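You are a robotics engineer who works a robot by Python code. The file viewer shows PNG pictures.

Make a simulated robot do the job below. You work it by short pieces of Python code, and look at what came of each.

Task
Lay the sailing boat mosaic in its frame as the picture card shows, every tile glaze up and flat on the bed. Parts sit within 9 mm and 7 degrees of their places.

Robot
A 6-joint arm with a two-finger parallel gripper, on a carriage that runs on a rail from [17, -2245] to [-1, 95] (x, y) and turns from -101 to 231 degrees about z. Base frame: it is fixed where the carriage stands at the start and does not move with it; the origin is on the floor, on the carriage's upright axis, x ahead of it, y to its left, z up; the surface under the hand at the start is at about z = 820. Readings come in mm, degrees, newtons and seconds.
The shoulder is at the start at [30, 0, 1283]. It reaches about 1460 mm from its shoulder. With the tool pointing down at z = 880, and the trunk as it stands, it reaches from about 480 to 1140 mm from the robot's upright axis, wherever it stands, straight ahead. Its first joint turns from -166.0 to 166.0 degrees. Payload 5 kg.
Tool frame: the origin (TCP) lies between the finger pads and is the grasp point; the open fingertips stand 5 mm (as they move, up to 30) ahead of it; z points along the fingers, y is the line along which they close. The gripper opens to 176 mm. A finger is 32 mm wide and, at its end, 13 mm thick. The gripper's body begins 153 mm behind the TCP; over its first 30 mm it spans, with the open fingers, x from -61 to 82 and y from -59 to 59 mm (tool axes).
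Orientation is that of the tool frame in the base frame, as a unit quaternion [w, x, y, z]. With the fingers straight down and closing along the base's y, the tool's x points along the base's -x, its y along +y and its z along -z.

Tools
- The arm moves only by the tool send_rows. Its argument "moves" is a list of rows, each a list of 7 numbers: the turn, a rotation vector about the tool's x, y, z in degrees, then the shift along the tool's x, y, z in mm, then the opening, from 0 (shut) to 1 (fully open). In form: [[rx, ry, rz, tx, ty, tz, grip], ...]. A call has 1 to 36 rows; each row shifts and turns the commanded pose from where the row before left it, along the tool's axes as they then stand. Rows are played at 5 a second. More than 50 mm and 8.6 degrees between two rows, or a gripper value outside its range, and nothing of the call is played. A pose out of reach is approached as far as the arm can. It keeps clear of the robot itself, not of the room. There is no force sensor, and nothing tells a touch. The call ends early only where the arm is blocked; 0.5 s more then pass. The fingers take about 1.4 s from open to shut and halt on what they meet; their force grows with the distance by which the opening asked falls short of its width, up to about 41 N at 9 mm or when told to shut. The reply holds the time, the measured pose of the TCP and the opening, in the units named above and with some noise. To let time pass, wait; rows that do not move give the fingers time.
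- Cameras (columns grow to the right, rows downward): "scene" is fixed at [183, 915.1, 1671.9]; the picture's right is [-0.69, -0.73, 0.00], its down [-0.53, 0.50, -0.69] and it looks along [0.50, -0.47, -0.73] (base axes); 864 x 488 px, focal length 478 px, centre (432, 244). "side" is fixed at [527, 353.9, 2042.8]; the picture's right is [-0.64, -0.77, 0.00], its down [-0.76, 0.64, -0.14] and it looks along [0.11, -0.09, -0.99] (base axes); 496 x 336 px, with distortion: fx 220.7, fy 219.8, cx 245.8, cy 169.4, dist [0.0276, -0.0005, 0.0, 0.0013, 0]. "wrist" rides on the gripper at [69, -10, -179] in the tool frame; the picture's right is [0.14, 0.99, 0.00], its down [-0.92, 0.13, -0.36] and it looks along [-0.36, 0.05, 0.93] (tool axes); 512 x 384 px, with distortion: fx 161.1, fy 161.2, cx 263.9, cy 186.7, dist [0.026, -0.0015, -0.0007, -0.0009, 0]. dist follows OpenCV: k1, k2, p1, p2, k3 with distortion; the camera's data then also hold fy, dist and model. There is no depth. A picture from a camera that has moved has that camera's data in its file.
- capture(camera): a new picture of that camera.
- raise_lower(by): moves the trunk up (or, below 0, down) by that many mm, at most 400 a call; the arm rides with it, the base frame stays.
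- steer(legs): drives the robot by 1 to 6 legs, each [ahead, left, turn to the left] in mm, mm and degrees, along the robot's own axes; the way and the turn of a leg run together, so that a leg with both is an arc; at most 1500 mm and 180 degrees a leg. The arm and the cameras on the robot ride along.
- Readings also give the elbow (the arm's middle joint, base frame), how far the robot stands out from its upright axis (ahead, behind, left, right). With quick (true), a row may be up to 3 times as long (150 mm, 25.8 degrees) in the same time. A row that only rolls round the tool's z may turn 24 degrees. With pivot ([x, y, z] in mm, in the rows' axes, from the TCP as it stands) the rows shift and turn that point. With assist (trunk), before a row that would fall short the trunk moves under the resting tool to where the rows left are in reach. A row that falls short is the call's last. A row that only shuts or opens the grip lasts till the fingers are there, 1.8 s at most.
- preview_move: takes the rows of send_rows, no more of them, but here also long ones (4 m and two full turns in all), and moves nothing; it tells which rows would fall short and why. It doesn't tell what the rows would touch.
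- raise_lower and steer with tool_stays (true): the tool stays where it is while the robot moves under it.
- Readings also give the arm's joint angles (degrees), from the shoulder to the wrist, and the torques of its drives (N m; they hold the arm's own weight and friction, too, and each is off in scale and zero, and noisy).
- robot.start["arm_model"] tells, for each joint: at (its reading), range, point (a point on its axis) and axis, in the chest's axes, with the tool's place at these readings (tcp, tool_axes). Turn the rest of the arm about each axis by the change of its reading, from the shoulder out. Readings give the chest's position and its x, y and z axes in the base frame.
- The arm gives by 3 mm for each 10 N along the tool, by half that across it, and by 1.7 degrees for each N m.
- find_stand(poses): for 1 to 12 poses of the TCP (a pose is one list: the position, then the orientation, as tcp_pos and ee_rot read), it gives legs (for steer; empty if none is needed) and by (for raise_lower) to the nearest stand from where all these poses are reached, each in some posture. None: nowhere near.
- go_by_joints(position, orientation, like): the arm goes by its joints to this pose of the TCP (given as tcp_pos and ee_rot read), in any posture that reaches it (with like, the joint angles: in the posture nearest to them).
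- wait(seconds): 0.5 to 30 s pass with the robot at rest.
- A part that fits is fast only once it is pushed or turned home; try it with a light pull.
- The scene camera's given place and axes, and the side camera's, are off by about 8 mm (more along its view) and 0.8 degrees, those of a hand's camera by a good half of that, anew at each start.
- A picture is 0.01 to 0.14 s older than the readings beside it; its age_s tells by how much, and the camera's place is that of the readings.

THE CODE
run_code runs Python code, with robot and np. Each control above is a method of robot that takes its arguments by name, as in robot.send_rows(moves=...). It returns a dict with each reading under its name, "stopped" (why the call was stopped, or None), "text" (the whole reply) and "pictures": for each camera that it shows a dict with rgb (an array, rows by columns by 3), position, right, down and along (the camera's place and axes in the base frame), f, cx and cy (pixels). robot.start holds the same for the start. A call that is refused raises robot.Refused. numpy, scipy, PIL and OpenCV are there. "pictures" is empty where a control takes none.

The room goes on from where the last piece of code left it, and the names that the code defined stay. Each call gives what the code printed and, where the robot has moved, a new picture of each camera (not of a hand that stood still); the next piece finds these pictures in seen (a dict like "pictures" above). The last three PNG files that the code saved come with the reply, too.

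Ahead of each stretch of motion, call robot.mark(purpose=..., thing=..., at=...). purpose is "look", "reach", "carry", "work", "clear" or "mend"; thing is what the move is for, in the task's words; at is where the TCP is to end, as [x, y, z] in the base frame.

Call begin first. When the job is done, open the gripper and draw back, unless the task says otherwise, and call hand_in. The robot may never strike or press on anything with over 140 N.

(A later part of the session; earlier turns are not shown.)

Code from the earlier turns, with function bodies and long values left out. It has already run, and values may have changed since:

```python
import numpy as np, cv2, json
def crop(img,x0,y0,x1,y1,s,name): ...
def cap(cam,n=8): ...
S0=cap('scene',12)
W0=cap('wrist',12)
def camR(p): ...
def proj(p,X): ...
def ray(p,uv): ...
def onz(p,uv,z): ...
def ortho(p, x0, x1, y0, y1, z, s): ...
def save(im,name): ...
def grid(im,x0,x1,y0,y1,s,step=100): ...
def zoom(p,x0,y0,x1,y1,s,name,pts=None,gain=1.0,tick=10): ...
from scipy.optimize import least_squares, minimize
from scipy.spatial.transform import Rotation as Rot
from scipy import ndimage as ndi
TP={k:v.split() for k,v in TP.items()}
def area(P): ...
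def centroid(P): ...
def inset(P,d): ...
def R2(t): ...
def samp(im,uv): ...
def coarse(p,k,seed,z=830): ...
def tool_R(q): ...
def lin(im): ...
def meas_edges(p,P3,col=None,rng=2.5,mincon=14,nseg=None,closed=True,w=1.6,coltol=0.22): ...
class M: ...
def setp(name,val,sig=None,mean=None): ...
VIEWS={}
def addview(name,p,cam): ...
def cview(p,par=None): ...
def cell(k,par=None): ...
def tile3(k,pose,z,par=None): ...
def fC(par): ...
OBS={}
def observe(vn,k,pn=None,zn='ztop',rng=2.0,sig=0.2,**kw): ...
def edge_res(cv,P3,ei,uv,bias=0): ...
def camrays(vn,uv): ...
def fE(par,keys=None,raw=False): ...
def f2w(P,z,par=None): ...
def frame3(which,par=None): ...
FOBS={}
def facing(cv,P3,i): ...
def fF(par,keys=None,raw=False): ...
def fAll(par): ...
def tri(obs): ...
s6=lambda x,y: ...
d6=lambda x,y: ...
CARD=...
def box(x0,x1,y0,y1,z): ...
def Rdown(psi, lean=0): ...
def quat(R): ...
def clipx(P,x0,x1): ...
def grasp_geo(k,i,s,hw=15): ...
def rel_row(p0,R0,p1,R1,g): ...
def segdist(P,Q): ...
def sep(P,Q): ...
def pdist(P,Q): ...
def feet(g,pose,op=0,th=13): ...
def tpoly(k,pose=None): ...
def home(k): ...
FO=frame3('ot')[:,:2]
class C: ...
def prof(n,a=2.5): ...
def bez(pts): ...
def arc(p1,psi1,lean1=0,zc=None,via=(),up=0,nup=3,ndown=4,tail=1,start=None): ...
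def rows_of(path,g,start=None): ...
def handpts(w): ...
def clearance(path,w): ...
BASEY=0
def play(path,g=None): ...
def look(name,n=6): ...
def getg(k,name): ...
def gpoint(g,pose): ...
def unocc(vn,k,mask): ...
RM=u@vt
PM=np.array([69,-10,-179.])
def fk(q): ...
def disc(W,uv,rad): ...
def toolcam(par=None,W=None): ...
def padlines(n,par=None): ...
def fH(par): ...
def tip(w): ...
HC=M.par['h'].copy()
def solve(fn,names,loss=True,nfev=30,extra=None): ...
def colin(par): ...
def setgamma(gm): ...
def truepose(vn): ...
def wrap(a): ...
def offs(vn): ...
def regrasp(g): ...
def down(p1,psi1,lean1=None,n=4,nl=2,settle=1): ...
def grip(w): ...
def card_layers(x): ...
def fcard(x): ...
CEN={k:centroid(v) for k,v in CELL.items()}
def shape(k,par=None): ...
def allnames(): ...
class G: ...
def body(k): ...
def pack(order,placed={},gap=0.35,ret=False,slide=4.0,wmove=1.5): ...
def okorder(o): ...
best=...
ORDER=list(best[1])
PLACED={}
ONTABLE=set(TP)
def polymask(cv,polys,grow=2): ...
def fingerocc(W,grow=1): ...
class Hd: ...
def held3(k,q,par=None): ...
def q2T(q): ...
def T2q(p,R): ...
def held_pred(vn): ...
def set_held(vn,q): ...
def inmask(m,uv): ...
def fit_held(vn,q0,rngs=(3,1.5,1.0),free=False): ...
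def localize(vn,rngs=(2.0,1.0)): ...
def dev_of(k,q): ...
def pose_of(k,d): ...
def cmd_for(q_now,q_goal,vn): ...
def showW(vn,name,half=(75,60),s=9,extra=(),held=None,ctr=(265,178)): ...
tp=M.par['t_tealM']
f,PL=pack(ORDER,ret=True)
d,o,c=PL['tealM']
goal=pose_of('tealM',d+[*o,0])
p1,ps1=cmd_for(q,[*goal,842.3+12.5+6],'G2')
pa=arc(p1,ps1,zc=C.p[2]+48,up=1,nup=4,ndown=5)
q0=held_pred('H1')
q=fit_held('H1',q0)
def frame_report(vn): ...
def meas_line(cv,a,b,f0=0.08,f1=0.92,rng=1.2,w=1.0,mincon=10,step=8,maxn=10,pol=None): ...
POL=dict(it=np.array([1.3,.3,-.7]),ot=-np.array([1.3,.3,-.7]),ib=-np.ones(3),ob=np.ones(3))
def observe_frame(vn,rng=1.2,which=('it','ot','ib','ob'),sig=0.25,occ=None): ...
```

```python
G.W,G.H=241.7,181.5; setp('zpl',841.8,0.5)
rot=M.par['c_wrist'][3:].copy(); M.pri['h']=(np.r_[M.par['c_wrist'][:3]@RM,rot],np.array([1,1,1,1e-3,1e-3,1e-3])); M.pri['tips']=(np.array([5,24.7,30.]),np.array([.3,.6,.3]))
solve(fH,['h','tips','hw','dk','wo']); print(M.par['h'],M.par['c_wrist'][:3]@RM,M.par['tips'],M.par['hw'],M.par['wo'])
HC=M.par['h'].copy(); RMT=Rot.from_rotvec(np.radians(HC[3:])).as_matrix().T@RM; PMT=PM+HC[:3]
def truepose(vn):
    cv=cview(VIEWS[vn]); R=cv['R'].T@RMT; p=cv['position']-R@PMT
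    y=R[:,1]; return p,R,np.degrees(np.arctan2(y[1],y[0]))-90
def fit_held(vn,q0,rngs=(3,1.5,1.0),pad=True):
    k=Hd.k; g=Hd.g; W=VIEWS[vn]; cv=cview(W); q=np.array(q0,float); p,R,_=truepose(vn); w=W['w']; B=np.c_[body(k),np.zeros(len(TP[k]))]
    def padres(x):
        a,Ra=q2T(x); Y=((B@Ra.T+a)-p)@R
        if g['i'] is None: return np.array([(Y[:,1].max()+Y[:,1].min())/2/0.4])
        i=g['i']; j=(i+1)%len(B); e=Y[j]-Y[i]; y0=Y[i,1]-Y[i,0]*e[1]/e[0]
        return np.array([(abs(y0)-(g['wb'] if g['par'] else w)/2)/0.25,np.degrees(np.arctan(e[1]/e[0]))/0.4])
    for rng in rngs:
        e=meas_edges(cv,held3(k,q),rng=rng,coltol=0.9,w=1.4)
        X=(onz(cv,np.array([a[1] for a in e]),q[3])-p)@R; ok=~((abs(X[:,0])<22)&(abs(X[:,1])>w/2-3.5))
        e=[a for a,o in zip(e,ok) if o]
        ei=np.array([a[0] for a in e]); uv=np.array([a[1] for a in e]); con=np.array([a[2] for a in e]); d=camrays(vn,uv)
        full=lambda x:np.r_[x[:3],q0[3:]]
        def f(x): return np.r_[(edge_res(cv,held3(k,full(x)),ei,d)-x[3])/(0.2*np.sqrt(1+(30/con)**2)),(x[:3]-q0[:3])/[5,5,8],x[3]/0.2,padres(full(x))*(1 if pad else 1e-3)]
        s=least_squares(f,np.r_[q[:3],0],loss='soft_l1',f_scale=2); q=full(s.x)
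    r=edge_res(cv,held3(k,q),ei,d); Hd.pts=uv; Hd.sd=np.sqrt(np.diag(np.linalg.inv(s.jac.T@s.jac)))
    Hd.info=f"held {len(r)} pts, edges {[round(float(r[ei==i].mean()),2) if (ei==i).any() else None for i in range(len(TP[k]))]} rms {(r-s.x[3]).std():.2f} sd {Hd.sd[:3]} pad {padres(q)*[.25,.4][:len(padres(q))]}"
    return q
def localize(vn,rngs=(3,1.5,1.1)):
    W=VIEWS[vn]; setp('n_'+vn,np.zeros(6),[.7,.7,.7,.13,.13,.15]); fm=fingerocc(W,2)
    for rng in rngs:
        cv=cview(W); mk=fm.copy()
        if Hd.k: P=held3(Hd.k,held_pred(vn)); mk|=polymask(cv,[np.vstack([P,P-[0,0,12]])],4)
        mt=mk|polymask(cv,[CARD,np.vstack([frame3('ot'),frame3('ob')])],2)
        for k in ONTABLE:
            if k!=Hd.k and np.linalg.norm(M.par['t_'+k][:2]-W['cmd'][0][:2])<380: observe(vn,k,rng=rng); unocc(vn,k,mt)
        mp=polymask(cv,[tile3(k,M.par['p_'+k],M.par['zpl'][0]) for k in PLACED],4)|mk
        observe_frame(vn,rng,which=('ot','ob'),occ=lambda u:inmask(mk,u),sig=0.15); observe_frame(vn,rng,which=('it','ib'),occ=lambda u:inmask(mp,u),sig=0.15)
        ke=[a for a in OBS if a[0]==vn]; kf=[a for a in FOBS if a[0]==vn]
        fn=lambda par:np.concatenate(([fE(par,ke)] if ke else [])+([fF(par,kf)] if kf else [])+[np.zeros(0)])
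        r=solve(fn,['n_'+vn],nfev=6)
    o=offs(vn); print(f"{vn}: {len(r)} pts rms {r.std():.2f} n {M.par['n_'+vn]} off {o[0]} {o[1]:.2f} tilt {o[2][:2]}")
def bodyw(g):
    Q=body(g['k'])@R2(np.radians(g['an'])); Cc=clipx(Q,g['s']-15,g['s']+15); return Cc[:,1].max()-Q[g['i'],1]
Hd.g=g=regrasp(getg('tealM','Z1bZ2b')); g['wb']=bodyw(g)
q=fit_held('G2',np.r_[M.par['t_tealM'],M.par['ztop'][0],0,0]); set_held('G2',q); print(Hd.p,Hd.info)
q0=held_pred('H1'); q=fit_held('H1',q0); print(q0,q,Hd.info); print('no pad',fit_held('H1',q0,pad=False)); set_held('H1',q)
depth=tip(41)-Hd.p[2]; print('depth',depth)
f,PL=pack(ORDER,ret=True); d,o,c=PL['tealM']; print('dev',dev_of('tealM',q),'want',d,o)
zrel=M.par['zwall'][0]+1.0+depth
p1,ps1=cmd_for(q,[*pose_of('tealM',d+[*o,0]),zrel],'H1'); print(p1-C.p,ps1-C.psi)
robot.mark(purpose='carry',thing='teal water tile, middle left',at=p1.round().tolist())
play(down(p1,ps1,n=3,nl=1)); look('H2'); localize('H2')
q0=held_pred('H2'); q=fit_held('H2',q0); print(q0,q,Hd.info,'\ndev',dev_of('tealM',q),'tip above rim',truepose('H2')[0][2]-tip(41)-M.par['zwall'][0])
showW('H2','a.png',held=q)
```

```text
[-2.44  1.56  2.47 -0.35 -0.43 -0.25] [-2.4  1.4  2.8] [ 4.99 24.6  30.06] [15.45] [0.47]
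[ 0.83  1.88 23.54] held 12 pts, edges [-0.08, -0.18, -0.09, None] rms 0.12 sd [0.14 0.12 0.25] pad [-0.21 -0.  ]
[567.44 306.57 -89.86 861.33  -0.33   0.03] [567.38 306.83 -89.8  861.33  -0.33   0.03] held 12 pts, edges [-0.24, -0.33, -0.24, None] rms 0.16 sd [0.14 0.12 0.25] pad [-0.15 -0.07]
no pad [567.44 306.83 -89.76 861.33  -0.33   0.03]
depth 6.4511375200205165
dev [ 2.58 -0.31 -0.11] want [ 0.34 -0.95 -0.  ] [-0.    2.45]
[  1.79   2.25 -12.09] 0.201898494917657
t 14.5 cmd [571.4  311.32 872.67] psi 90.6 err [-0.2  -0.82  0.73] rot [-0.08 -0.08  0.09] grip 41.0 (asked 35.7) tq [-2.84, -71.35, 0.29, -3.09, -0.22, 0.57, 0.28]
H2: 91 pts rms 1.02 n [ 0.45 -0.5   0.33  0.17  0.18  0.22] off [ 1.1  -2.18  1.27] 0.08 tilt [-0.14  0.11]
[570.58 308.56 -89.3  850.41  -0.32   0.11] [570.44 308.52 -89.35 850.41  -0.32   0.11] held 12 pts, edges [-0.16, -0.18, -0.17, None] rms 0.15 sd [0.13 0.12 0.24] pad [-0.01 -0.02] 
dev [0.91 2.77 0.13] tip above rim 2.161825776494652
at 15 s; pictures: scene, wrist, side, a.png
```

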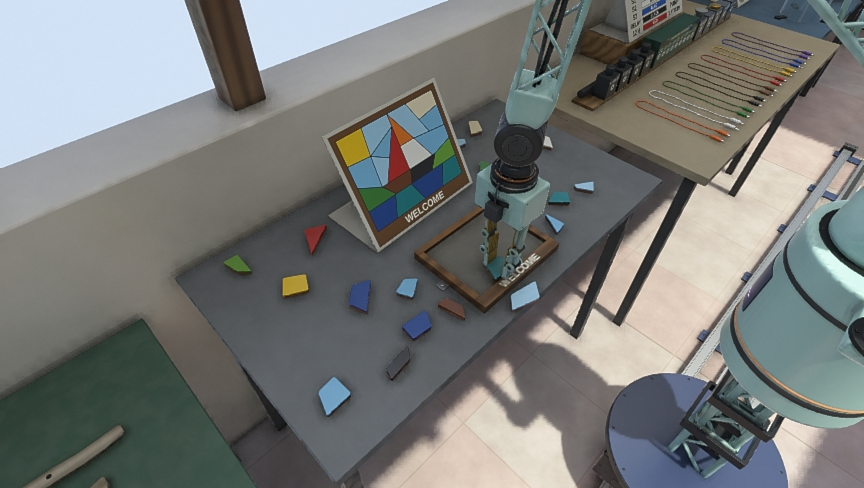

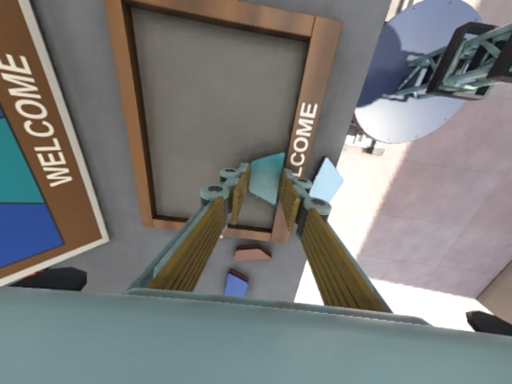

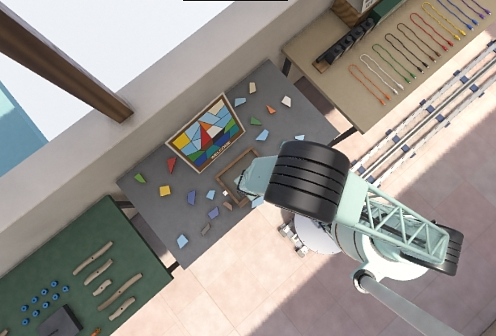

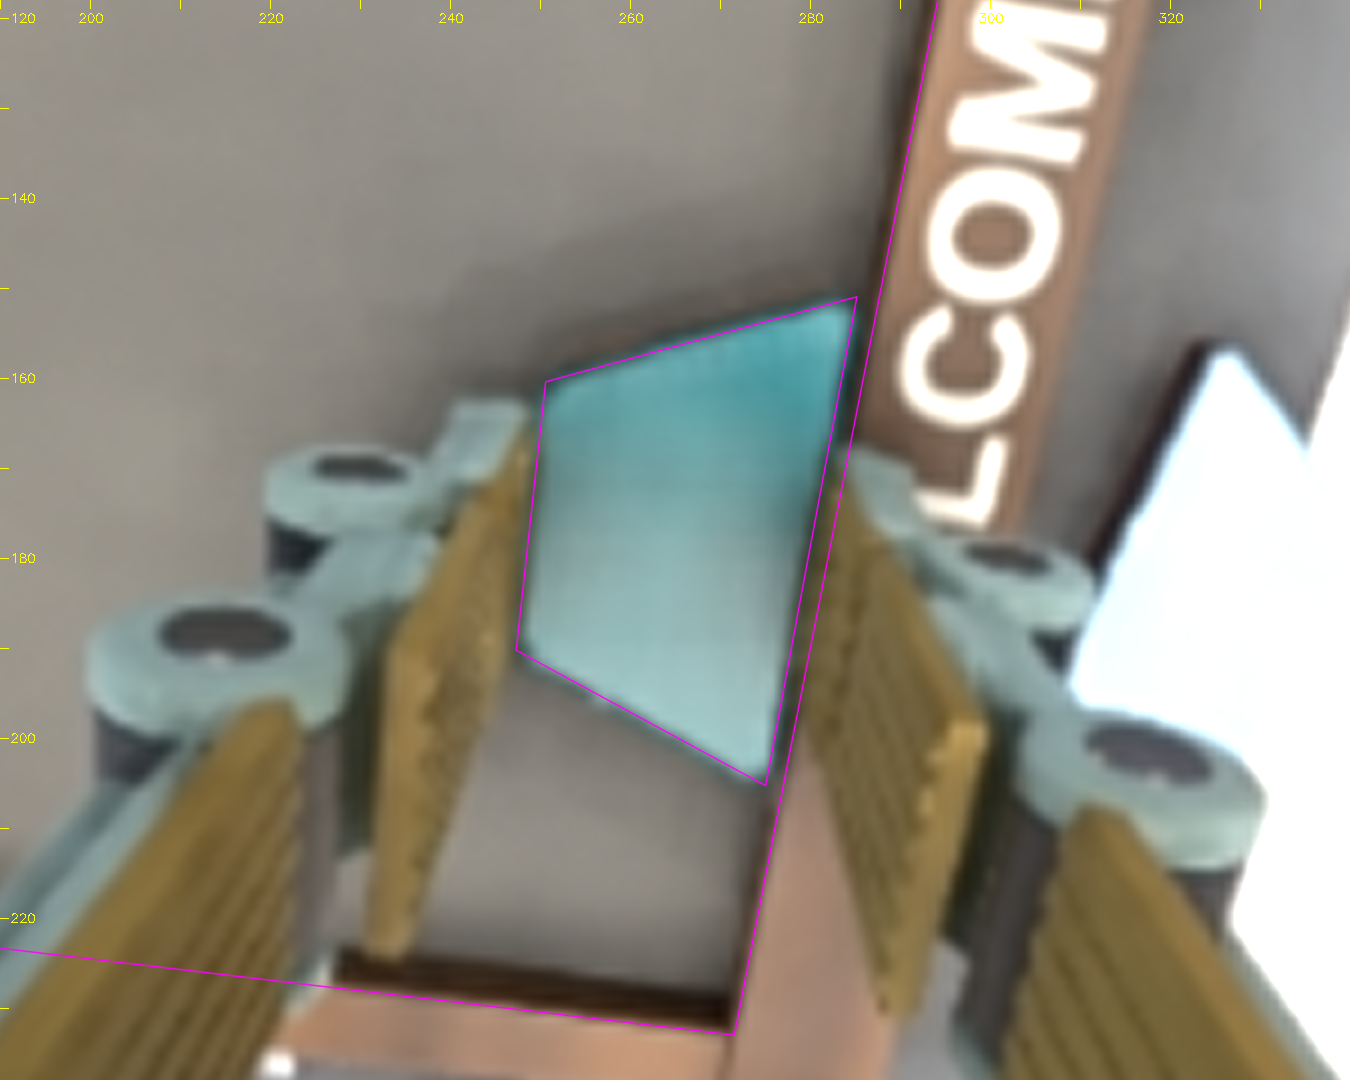

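```python
set_held('H2',q)
p1,ps1=cmd_for(q,[*pose_of('tealM',d+[0,-0.3,0]),zrel],'H2'); print(p1-C.p,ps1-C.psi)
robot.mark(purpose='carry',thing='teal water tile, middle left',at=p1.round().tolist())
play(down(p1,ps1,n=2,nl=2)); look('H3'); localize('H3')
q0=held_pred('H3'); q=fit_held('H3',q0); print(q0,q,Hd.info,'\ndev',dev_of('tealM',q),'tip above rim',truepose('H3')[0][2]-tip(41)-M.par['zwall'][0])
showW('H3','a.png',held=q)
```

```text
[-4.02  0.53 -1.17] -0.2542391025430675
t 15.2 cmd [567.39 311.84 871.51] psi 90.3 err [ 2.41 -0.64  2.29] rot [-0.08 -0.08 -0.14] grip 41.0 (asked 35.7) tq [-1.62, -69.51, 0.71, -3.93, -0.21, 0.62, 0.3]
H3: 91 pts rms 0.96 n [ 0.34 -0.65 -0.3   0.21  0.18  0.24] off [ 2.56 -2.23  2.45] -0.25 tilt [-0.25  0.11]
[567.88 309.03 -89.92 850.43  -0.42   0.12] [568.05 309.04 -89.88 850.43  -0.42   0.12] held 12 pts, edges [-0.19, -0.27, -0.19, None] rms 0.14 sd [0.14 0.11 0.25] pad [-0.18 -0.06] 
dev [ 0.38  0.38 -0.15] tip above rim 2.1787002005418117
at 15 s; pictures: scene, wrist, side, a.png
```

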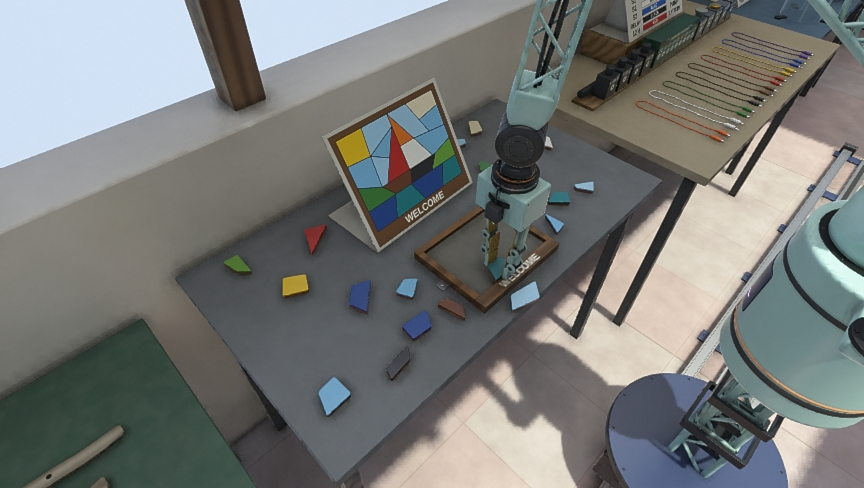

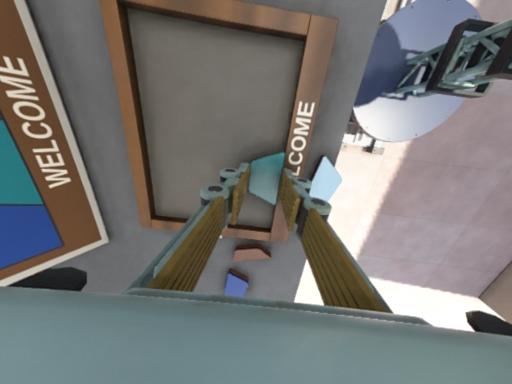

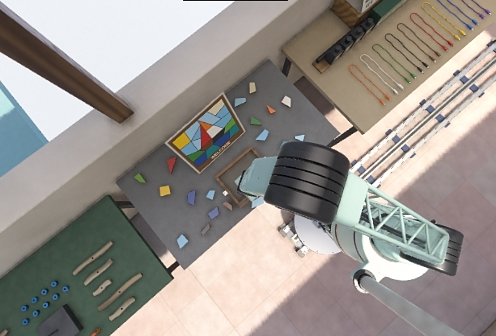

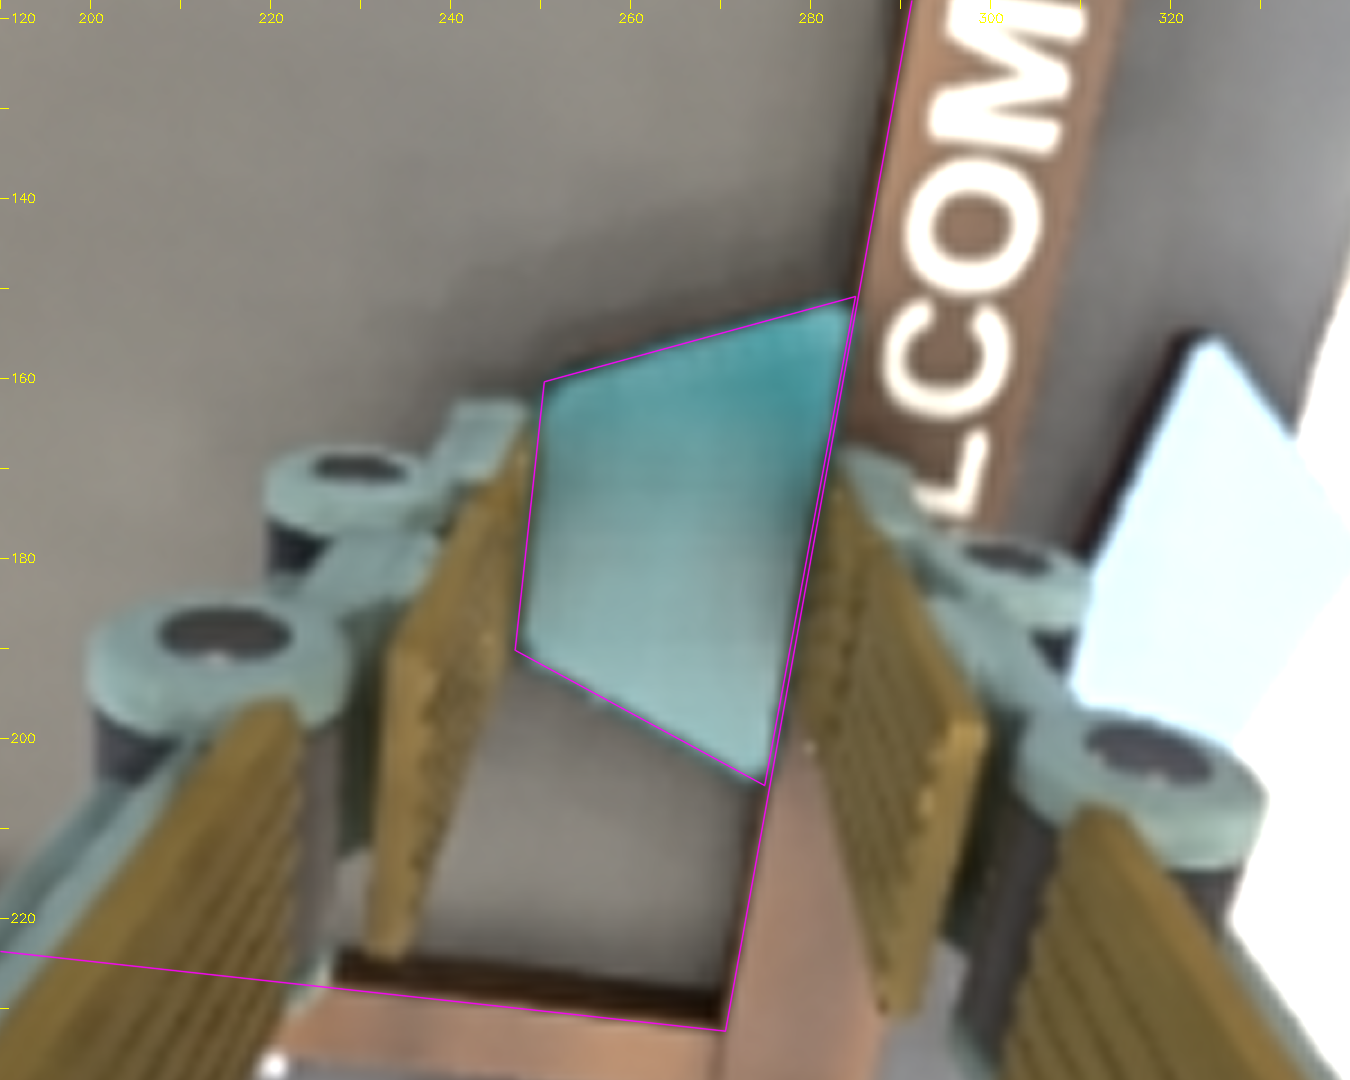

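```python
JI=[0,1,3,4,5,6]
def ik(p,R,q0):
    def f(x):
        q=np.array(q0,float); q[JI]=x; a,Ra=fk(q); return np.r_[a+[0,BASEY,0]-p,300*Rot.from_matrix(Ra@R.T).as_rotvec()]
    return least_squares(f,np.array(q0,float)[JI]).x
RMn=W0['R0']@Rdown(0); PMn=(W0['pos0']-W0['tcp'])@Rdown(0)
prev=None
for vn in('W0','W1','W2','W3','G1','G2','H1','H2','H3'):
    W=VIEWS[vn]; cp,cps,cl=W['cmd']; L=[l for l in C.log if np.allclose(l[0],cp)]; q0_=L[-1][8] if L else robot.start['joint angles']
    qc=ik(cp,Rdown(cps,cl),q0_); R=W['R0'].T@RMn; qa=ik(W['pos0']-R@PM,R,q0_); p,Rt,_=truepose(vn); qv=ik(p,Rt,q0_); qr=ik(W['tcp'],W['Rt'],q0_)
    print(vn,'move',(qc-prev) if prev is not None else '','\n    cam',qa-qc,'vis',qv-qc,'tcp',qr-qc); prev=qc
SH=cap('scene',8); cs=cview(S0); p,R,_=truepose('H3')
F=[p+np.array([(16,sg*20.5,30),(-16,sg*20.5,30),(-16,sg*33.5,30),(16,sg*33.5,30)])@R.T for sg in(-1,1)]
a=zoom(SH,478,235,528,290,14,None,None,gain=1.5,tick=5); b=zoom(SH,478,235,528,290,14,None,[proj(cs,x) for x in F+[held3('tealM',q),frame3('it')]],gain=1.5,tick=5); save(np.hstack([a,b]),'a.png')
```

```text
W0 move  
    cam [ 0.04 -0.02 -0.16 -0.    0.19 -0.04] vis [ 0.01 -0.05 -0.13  0.07  0.1  -0.1 ] tcp [-0.12 -0.04  0.11 -0.12 -0.22  0.22]
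W1 move [ -0.36  11.72   0.25   0.   -11.97  41.26] 
    cam [ 0.01  0.12 -0.29 -0.25  0.26  0.27] vis [-0.02  0.07 -0.21 -0.32  0.11  0.21] tcp [ 0.19  0.06  0.06  0.   -0.12 -0.23]
W2 move [-0.33 12.44 -3.6   0.   -8.84 33.79] 
    cam [-0.01  0.18 -0.74  0.36  0.83 -0.39] vis [-0.02  0.17 -0.68  0.16  0.8  -0.16] tcp [ 0.01  0.14 -0.42  0.26  0.5  -0.31]
W3 move [0. 0. 0. 0. 0. 0.] 
    cam [-0.03  0.08 -0.49  0.51  0.59 -0.56] vis [-0.02  0.11 -0.55  0.16  0.63 -0.26] tcp [ 0.08  0.1  -0.34  0.62  0.42 -0.88]
G1 move [-0.14  2.87 -0.1   0.   -2.77  0.95] 
    cam [ 0.02  0.07 -0.24 -0.18  0.16  0.16] vis [ 0.    0.12 -0.23 -0.6   0.07  0.49] tcp [ 0.09  0.19 -0.22 -0.    0.03 -0.22]
G2 move [0. 0. 0. 0. 0. 0.] 
    cam [ 0.    0.07 -0.21 -0.28  0.13  0.27] vis [-0.01  0.12 -0.15 -0.62 -0.05  0.55] tcp [ 0.09  0.19 -0.22 -0.    0.03 -0.21]
H1 move [ -46.84   -4.79   11.75    0.     -6.96 -118.69] 
    cam [-0.02 -0.09  0.16 -1.05 -0.15  1.15] vis [ 0.05 -0.02  0.06 -0.96  0.05  1.13] tcp [-0.06  0.06  0.04 -1.11 -0.03  1.2 ]
H2 move [-0.1   1.2  -0.52  0.   -0.68 -0.11] 
    cam [ 0.16 -0.2  -0.02 -0.58  0.11  0.23] vis [ 0.19 -0.1  -0.1  -0.54  0.37  0.28] tcp [-0.   -0.08  0.11 -0.97 -0.05  0.88]
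H3 move [-0.23  0.05  0.39  0.   -0.44  0.48] 
    cam [ 0.15 -0.23 -0.21 -1.08  0.38  1.05] vis [ 0.21 -0.18 -0.28 -1.31  0.68  1.34] tcp [ 0.1  -0.19 -0.17 -0.98  0.32  1.01]
at 15 s; pictures: a.png
```

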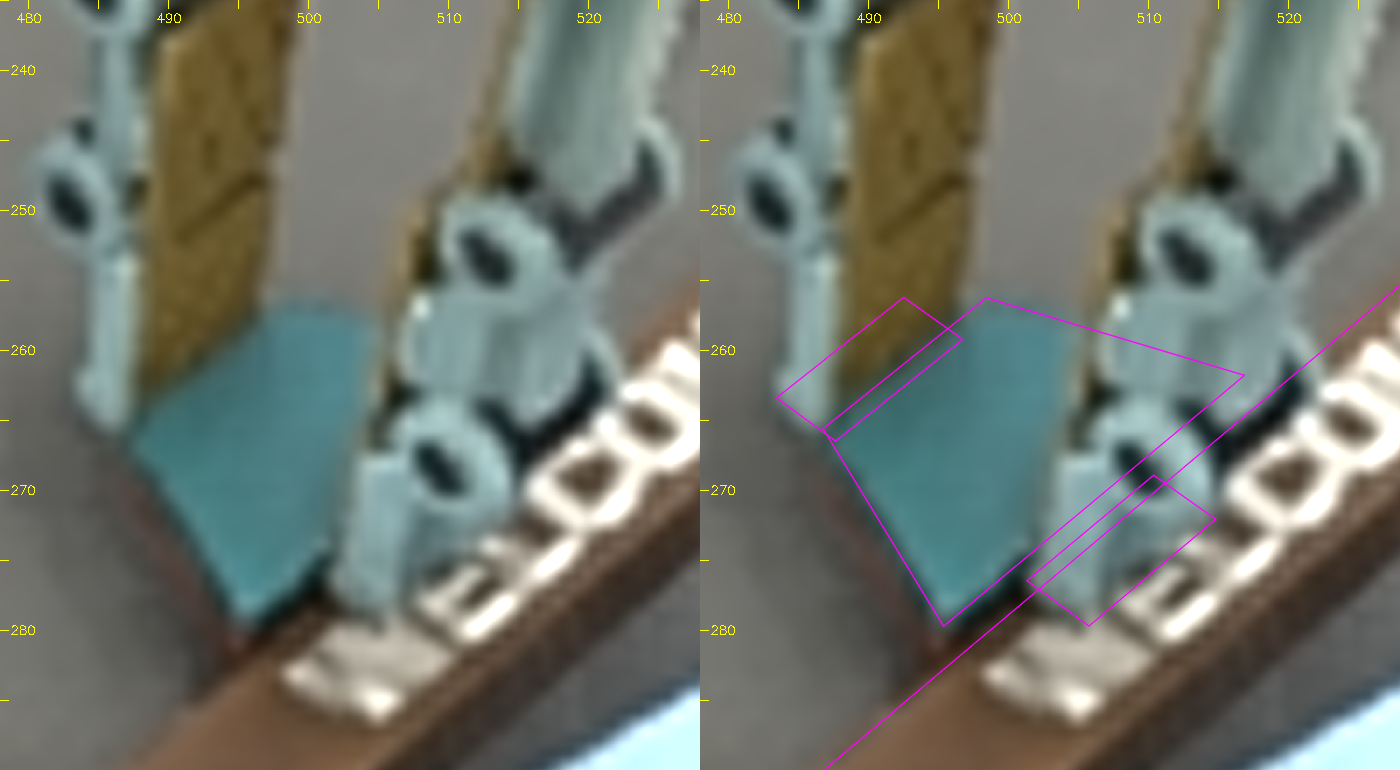

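```python
def settle(s=0.5):
    r=robot.wait(seconds=s); C.r=r; print('t',r['time'],'err',np.array(r['tcp_pos'])-C.p,r['joint torques'],r['grip_width'])
set_held('H3',q)
settle(); look('H4'); localize('H4')
q0=held_pred('H4'); q=fit_held('H4',q0); print(q,Hd.info,'\ndev',dev_of('tealM',q),'tip above rim',truepose('H4')[0][2]-tip(41)-M.par['zwall'][0])
```

```text
t 15.7 err [ 2.31 -0.54  2.29] [-2.15, -68.66, 1.29, -2.86, -0.23, 0.91, 0.39] 41.0
H4: 91 pts rms 0.96 n [ 0.36 -0.71 -0.29  0.19  0.18  0.23] off [ 2.35 -2.19  2.36] -0.20 tilt [-0.22  0.15]
[567.83 309.08 -89.85 850.34  -0.39   0.16] held 12 pts, edges [-0.18, -0.26, -0.19, None] rms 0.14 sd [0.14 0.12 0.25] pad [-0.17 -0.04] 
dev [ 0.33  0.16 -0.13] tip above rim 2.0909488383890675
at 16 s; pictures: scene, wrist, side
```

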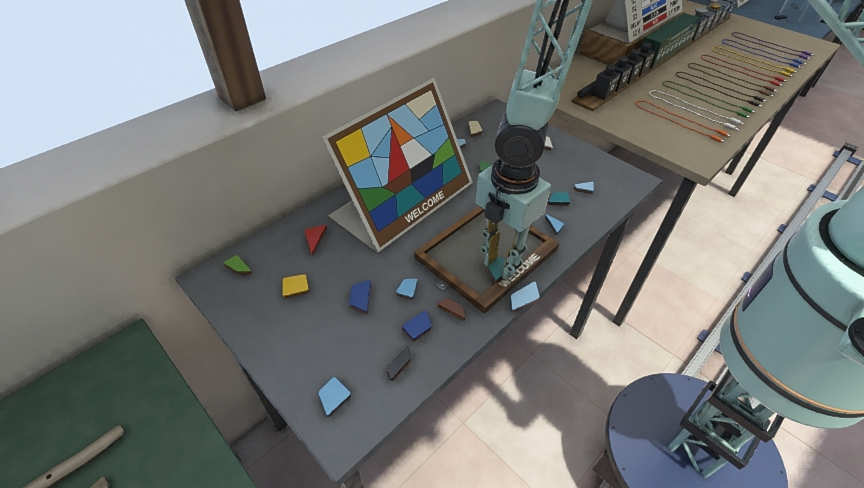

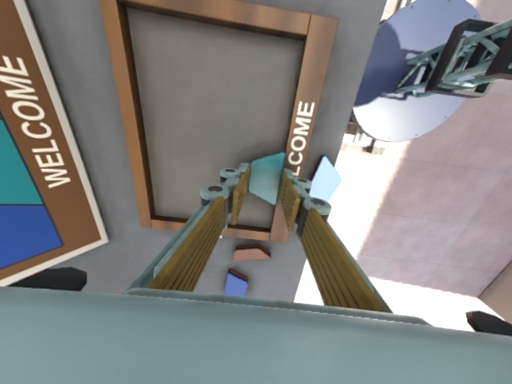

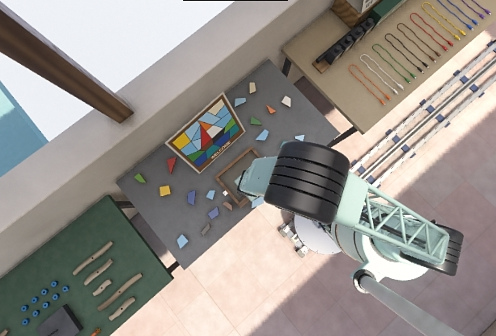

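```python
set_held('H4',q)
p1,ps1=cmd_for(q,[*pose_of('tealM',d+[0,-0.3,0]),zrel-0.3],'H4'); print(p1-C.p,ps1-C.psi)
robot.mark(purpose='carry',thing='teal water tile, middle left',at=p1.round().tolist())
play(down(p1,ps1,n=1,nl=1)); look('H5'); localize('H5')
q0=held_pred('H5'); q=fit_held('H5',q0); print(q,Hd.info,'\ndev',dev_of('tealM',q),'tip above rim',truepose('H5')[0][2]-tip(41)-M.par['zwall'][0])
```

```text
[-1.41 -0.01 -1.4 ] 0.25277439968132853
t 16.3 cmd [565.98 311.83 870.11] psi 90.6 err [ 1.72 -1.73  3.89] rot [-0.16 -0.    0.09] grip 41.0 (asked 35.7) tq [-3.02, -63.59, 1.1, -0.39, 0.04, 0.96, 0.5]
H5: 92 pts rms 0.97 n [-0.68 -0.41 -0.45  0.23  0.04  0.38] off [ 2.86 -1.81  3.71] -0.03 tilt [-0.14  0.17]
[566.91 309.4  -89.46 850.29  -0.32   0.18] held 12 pts, edges [-0.19, -0.27, -0.2, None] rms 0.14 sd [0.14 0.12 0.25] pad [-0.14 -0.02] 
dev [ 0.01 -0.76  0.08] tip above rim 2.0413912875176266
at 16 s; pictures: scene, wrist, side
```

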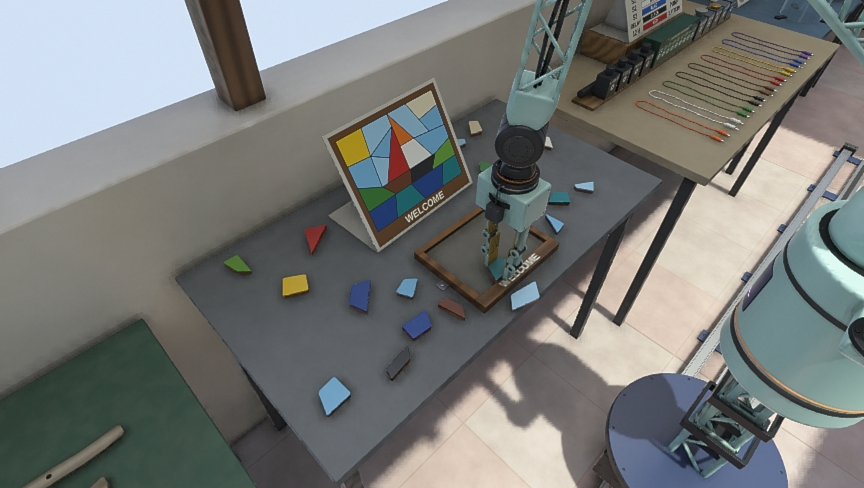

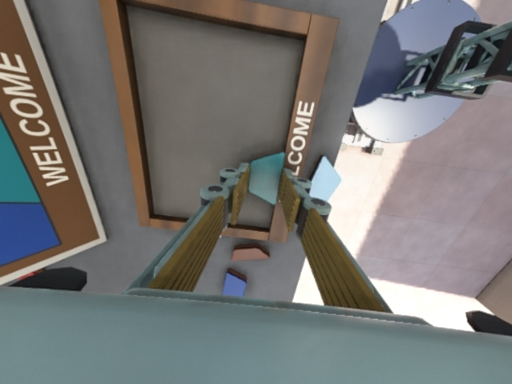

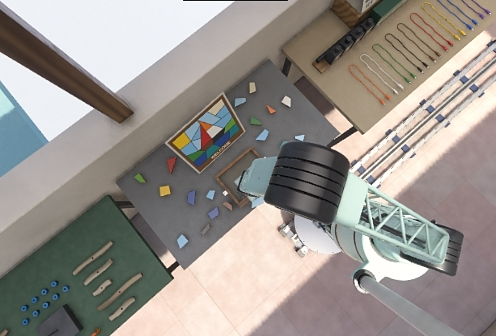

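```python
robot.mark(purpose='clear',thing='teal water tile, middle left',at=(C.p+[1,0,34]).round().tolist())
p0=C.p+[1.0,0,2.8]
pa=[(p0,C.psi,0),(p0,C.psi,0),(p0,C.psi,0)]+[(p0+[0,0,31*a],C.psi,0) for a in prof(3,1.5)]; pa.append(pa[-1])
play(pa,53/176)
Hd.k=None; M.par['p_tealM']=q[:3].copy(); PLACED['tealM']=dev_of('tealM',q)
look('R1'); localize('R1'); SR=cap('scene',8)
cv=cview(VIEWS['R1']); e=meas_edges(cv,tile3('tealM',q[:3],841.8),rng=2,coltol=.6); print(len(e))
observe('R1','tealM','p_tealM','zpl',rng=2,coltol=.6); r=solve(lambda par:fE(par,[('R1','tealM')]),['p_tealM']); print(r,dev_of('tealM',M.par['p_tealM']),M.sd)
showW('R1','a.png',extra=[tile3('tealM',M.par['p_tealM'],841.8)])
# height of the lettering: compare top-down views from the wrist and the scene camera
cs=cview(S0); cw=cview(VIEWS['H1'])
for z in(840,841,842,843,844,845):
    gx,gy=np.meshgrid(np.arange(-10,64,.5),np.arange(-116,-93,.5)); X=f2w(np.stack([gx,gy],-1),z)
    A=samp(cs['img'],proj(cs,X))[...,2]; B=ndi.gaussian_filter(samp(cw['img'],proj(cw,X))[...,2],2); print(z,np.corrcoef(A.ravel(),B.ravel())[0,1].round(4),end='; ')
```

```text
t 17.8 cmd [566.98 311.83 903.91] psi 90.6 err [ 2.22 -2.73 -0.71] rot [-0.08 -0.08  0.25] grip 53.4 (asked 53.0) tq [-0.4, -68.76, 0.05, -4.21, -0.34, 0.28, 0.36]
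R1: 91 pts rms 1.19 n [0.55 0.75 0.1  0.15 0.14 0.21] off [ 1.7  -1.87 -0.64] 0.13 tilt [-0.01  0.09]
20
[-0.77 -0.66 -0.75 -0.24  0.32 -4.21 -3.66 -3.11 -2.02 -1.05  0.29 -0.16 -0.46 -0.72 -0.77 -0.49 -1.59 -0.74 -0.68 -0.27] [-0.63 -1.38  0.34] {'p_tealM': array([0.12, 0.13, 0.37])}
840 0.4329; 841 0.6385; 842 0.7941; 843 0.8556; 844 0.8069; 845 0.6664;
at 18 s; pictures: scene, wrist, side, a.png
```

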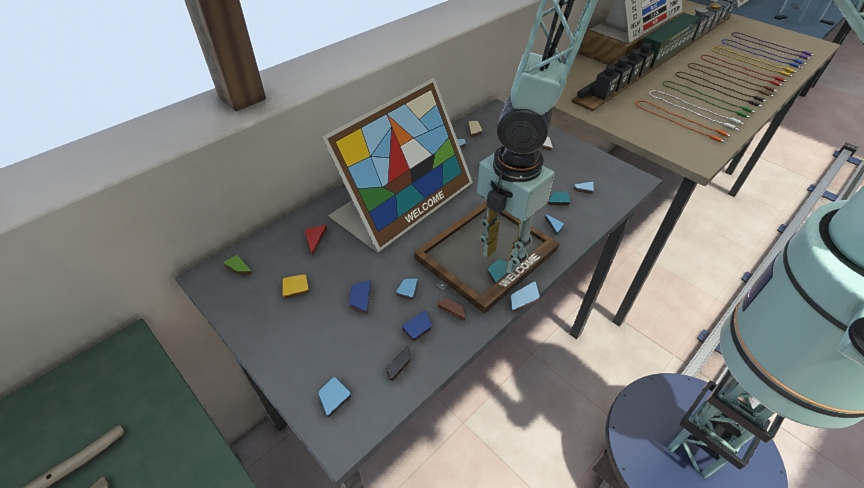

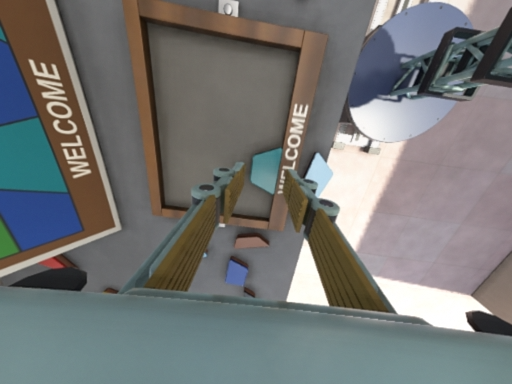

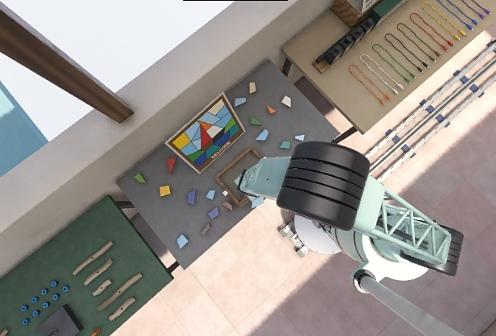

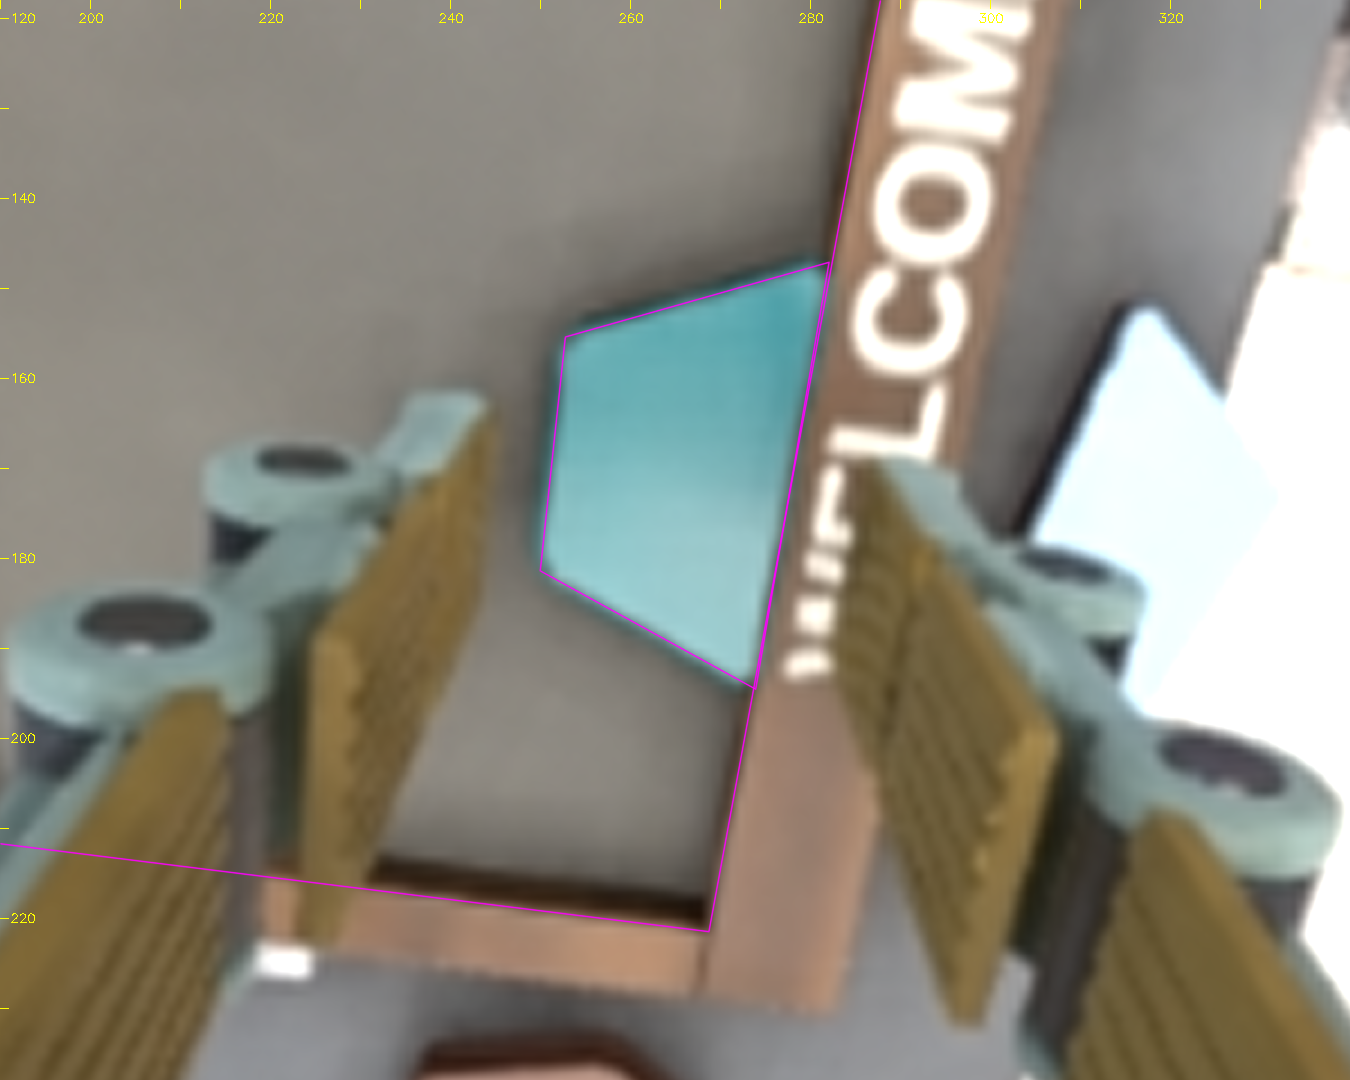

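```python
PLACED['tealM']=np.array([-0.3,-1.15,0.1]); M.par['p_tealM']=pose_of('tealM',PLACED['tealM'])
def ename(g): k=g['k']; return TP[k][g['i']]+TP[k][(g['i']+1)%len(TP[k])]
GR={}
for k in TP:
    GR[k]=[]
    for i in range(len(TP[k])):
        best=None
        for s in np.arange(-30,30.1,1):
            g=grasp_geo(k,i,s)
            if g is None or abs(g['wedge'])>1: continue
            g['off']=abs(s if g['par'] else (g['xc']+s)/2)
            g['q']=min(g['marg'],10)-0.3*g['off']-0.02*abs(s)-max(0,abs(g['xc']-s)-8)*0.7
            if best is None or g['q']>best['q']: best=g
        if best and best['marg']>3: best['wb']=bodyw(best); GR[k].append(best)
BASEY=94; opts=[]
for k in ORDER[1:]:
    tp=M.par['t_'+k]; dl=wrap(M.par['fr'][2]-tp[2]); O=[]
    for g in GR[k]:
        ft=feet(g,tp); room=min([min(pdist(F,tpoly(j)) for F in ft) for j in ORDER[ORDER.index(k)+1:]]+[min(pdist(F,FO) for F in ft)])
        for ps in (tp[2]+g['an'])%180+np.array([-360,-180,0,180]):
            gp=gpoint(g,tp); hp=gpoint(g,home(k)); c1=clearance([(np.r_[gp,857],ps,0)],g['w']+16); c2=clearance([(np.r_[hp,875],ps+dl,0)],g['w'])
            if max(abs(c1['j7'][0]),abs(c2['j7'][0]))>150: continue
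            if k=='lgreen' and abs(ps-13)>10: continue
            O.append(dict(g=g,psi=ps,psi2=ps+dl,room=room,card=c1['card'],wall=c1['wall'],cost=-8*g['q']+10*max(0,14-room)+4*max(0,25-c1['card'])+4*max(0,25-c1['wall'])-(25 if g['par'] else 0)))
    opts.append(O)
prevs=[(0,[],C.psi)]
for O in opts: prevs=[min(((c+abs(o['psi']-ps)*0.5+o['cost'],l+[o],o['psi2']) for c,l,ps in prevs),key=lambda a:a[0]) for o in O]
PLAN={o['g']['k']:o for o in min(prevs,key=lambda a:a[0])[1]}
for k,o in PLAN.items():
    g=o['g']; print(k.ljust(8),ename(g).ljust(7),f"w{g['wb']:.1f} s{g['s']:.0f} xc{g['xc']:.0f} m{g['marg']:.0f} par{int(g['par'])} psi {o['psi']:.0f}->{o['psi2']:.0f} room {o['room']:.0f} card {o['card']} wall {o['wall']}")
```

```text
lgreen   TS      w35.6 s-17 xc-23 m9 par0 psi 12->-76 room 121 card 197 wall 2
yellow   ATL     w50.9 s-16 xc-23 m6 par0 psi 64->-90 room 66 card 124 wall 145
navyL    BLZ1b   w40.9 s0 xc0 m15 par1 psi -95->-90 room 28 card 164 wall 433
cream    TRM     w37.5 s16 xc21 m10 par0 psi -40->-90 room 34 card 115 wall 38
skyR     PN      w40.3 s-11 xc-19 m6 par0 psi -54->99 room 44 card 93 wall 343
tealR    Z3bBR   w40.9 s0 xc1 m14 par1 psi 45->90 room 37 card 203 wall 406
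skyTL    AB      w63.2 s0 xc-0 m15 par0 psi -43->-6 room 73 card 19 wall 41
navyM    Z2bZ3b  w40.9 s0 xc-0 m15 par1 psi -45->90 room 134 card 115 wall 279
black    VU      w24.9 s0 xc0 m15 par1 psi -83->-90 room 90 card 246 wall 474
skypar   DL      w40.5 s-19 xc-23 m11 par0 psi -101->30 room 6 card 270 wall 549
dgreen   HI      w42.4 s12 xc16 m11 par0 psi 19->66 room 62 card -2 wall 188
brown    WV      w24.9 s0 xc0 m15 par1 psi 14->-90 room 18 card 204 wall 458
skypent  QL      w44.1 s10 xc15 m10 par0 psi -83->-95 room 62 card 36 wall 289
white    JR      w47.0 s0 xc-2 m13 par1 psi -162->-90 room 51 card 220 wall 194
skyL     IH      w55.0 s8 xc13 m10 par0 psi -17->66 room 309 card 319 wall 446
orange   LD      w30.4 s-7 xc-12 m10 par0 psi 15->30 room 179 card 117 wall 215
red      EG      w47.1 s9 xc14 m10 par0 psi 124->-33 room 230 card 4 wall 38
skytri   EB      w31.3 s3 xc7 m11 par0 psi -28->-67 room 27 card 211 wall 466
skyslim  FB      w52.9 s1 xc-1 m13 par0 psi -56->61 room 201 card 225 wall 424
at 18 s; pictures: none, as the robot has not moved
```

```python
def handpts(w):
    P=[]
    def bx(x0,x1,y0,y1,z0,z1):
        for z in np.linspace(z0,z1,max(2,int(abs(z1-z0)/8))):
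            for x in np.linspace(x0,x1,6): P.extend([[x,y0,z],[x,y1,z]])
            for y in np.linspace(y0,y1,6): P.extend([[x0,y,z],[x1,y,z]])
    bx(-18,18,-w/2-31,w/2+31,-80,2); bx(-18,18,-max(w/2+31,57),max(w/2+31,57),-153,-80); bx(-16,16,-w/2-16,w/2+16,0,32); bx(-46,46,-59,59,-235,-153); bx(-61,-40,-20,20,-235,-153); bx(50,100,-35,15,-225,-165)
    for z in np.arange(-400,-230,15):
        for a in np.arange(0,6.28,.3): P.append([62*np.cos(a),62*np.sin(a),z])
    return np.array(P,float)
DEPTH=4.5
def grasp_pose(k,lean=0,depth=None,dz=0):
    o=PLAN[k]; g=o['g']; tp=M.par['t_'+k]; ps=o['psi']+wrap(2*(tp[2]+g['an']-o['psi']))/2
    return np.r_[gpoint(g,tp),M.par['ztop'][0]-(DEPTH if depth is None else depth)+dz]-tip(g['wb'])*Rdown(ps,lean)[:,2],ps
robot.mark(purpose='reach',thing='light green shore tile',at=[1018,724,880])
r0=C.r; cam0=robot.capture(camera='wrist')['pictures']['wrist']
r=robot.steer(legs=[[0,95,0]]); print(r['text']); C.r=r; cam1=robot.capture(camera='wrist')['pictures']['wrist']
dR=np.degrees(Rot.from_matrix(camR(cam1).T@camR(cam0)).as_rotvec()); print(cam1['position']-cam0['position'],np.array(r['tcp_pos'])-r0['tcp_pos'],dR)
C.p=C.p+(np.array(r['tcp_pos'])-r0['tcp_pos']); C.psi+=dR[2]; BASEY=r['robot x, y, heading'][1]
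k='lgreen'
for ln in(-10,-11,-12,-13,-14):
    out=[]
    for dz in(0,25,45):
        p1,ps=grasp_pose(k,ln,5.8,dz); pm=np.array([750,650,920.])
        out.append(robot.preview_move(moves=[rel_row(C.p,Rdown(C.psi),pm,Rdown(50),C.g),rel_row(pm,Rdown(50),p1+[3,2,0],Rdown(ps,ln),C.g)])['text'][:75])
    print(ln,p1,clearance([(p1-[0,0,45],ps,ln)],52),out)
```

```text
time: 19.2
tcp_pos: [567.0, 401.0, 903.2]
ee_rot: [0.0, 0.712, -0.702, 0.001]
grip_width: 53.4
joint angles: [-30.0, 47.0, 0.0, 124.3, -0.3, 8.8, -60.4]
joint torques: [0.03, -68.07, 0.0, -4.7, -0.6, 0.14, 0.61]
elbow: [466.1, 342.7, 1694.7]
trunk travel left (down, up): [-250.0, 100.0]
robot x, y, heading: [-1.3, 91.3, 0.1]
stands out: [634.0, 247.0, 375.0, 2567.0]
chest position: [-0.7, 90.5, 1283.8]
chest axes: [[1.0, 0.0008, 0.0002], [-0.0008, 1.0, 0.0002], [-0.0002, -0.0002, 1.0]]
[-1.1 92.3  0.1] [-2.2 91.9  0. ] [-0.09  0.05  0.01]
-10 [1019.98  734.96  900.23] {'card': 185, 'wall': 34, 'table2': 1067, 'j7': (21, 21), 'rows': 1} ['would fall short: row 2 (row 2: the arm is stretched; short by 14.0 mm and ', 'would fall short: row 2 (row 2: the arm is stretched; short by 13.0 mm and ', 'would fall short: row 2 (row 2: the arm is stretched; short by 11.0 mm and ']
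-11 [1019.48  734.85  900.13] {'card': 185, 'wall': 37, 'table2': 1067, 'j7': (21, 21), 'rows': 1} ['would fall short: row 2 (row 2: the arm is stretched; short by 8.0 mm and 1', 'would fall short: row 2 (row 2: the arm is stretched; short by 5.0 mm and 1', 'would fall short: row 2 (row 2: the arm is stretched; short by 4.0 mm and 0']
-12 [1018.98  734.74  900.03] {'card': 184, 'wall': 41, 'table2': 1067, 'j7': (21, 21), 'rows': 1} ['every row is in reach', 'every row is in reach', 'every row is in reach']
-13 [1018.48  734.64  899.92] {'card': 184, 'wall': 42, 'table2': 1066, 'j7': (21, 21), 'rows': 1} ['every row is in reach', 'every row is in reach', 'every row is in reach']
-14 [1017.99  734.53  899.79] {'card': 183, 'wall': 42, 'table2': 1065, 'j7': (21, 21), 'rows': 1} ['every row is in reach', 'every row is in reach', 'every row is in reach']
at 19 s; pictures: scene, wrist, side
```

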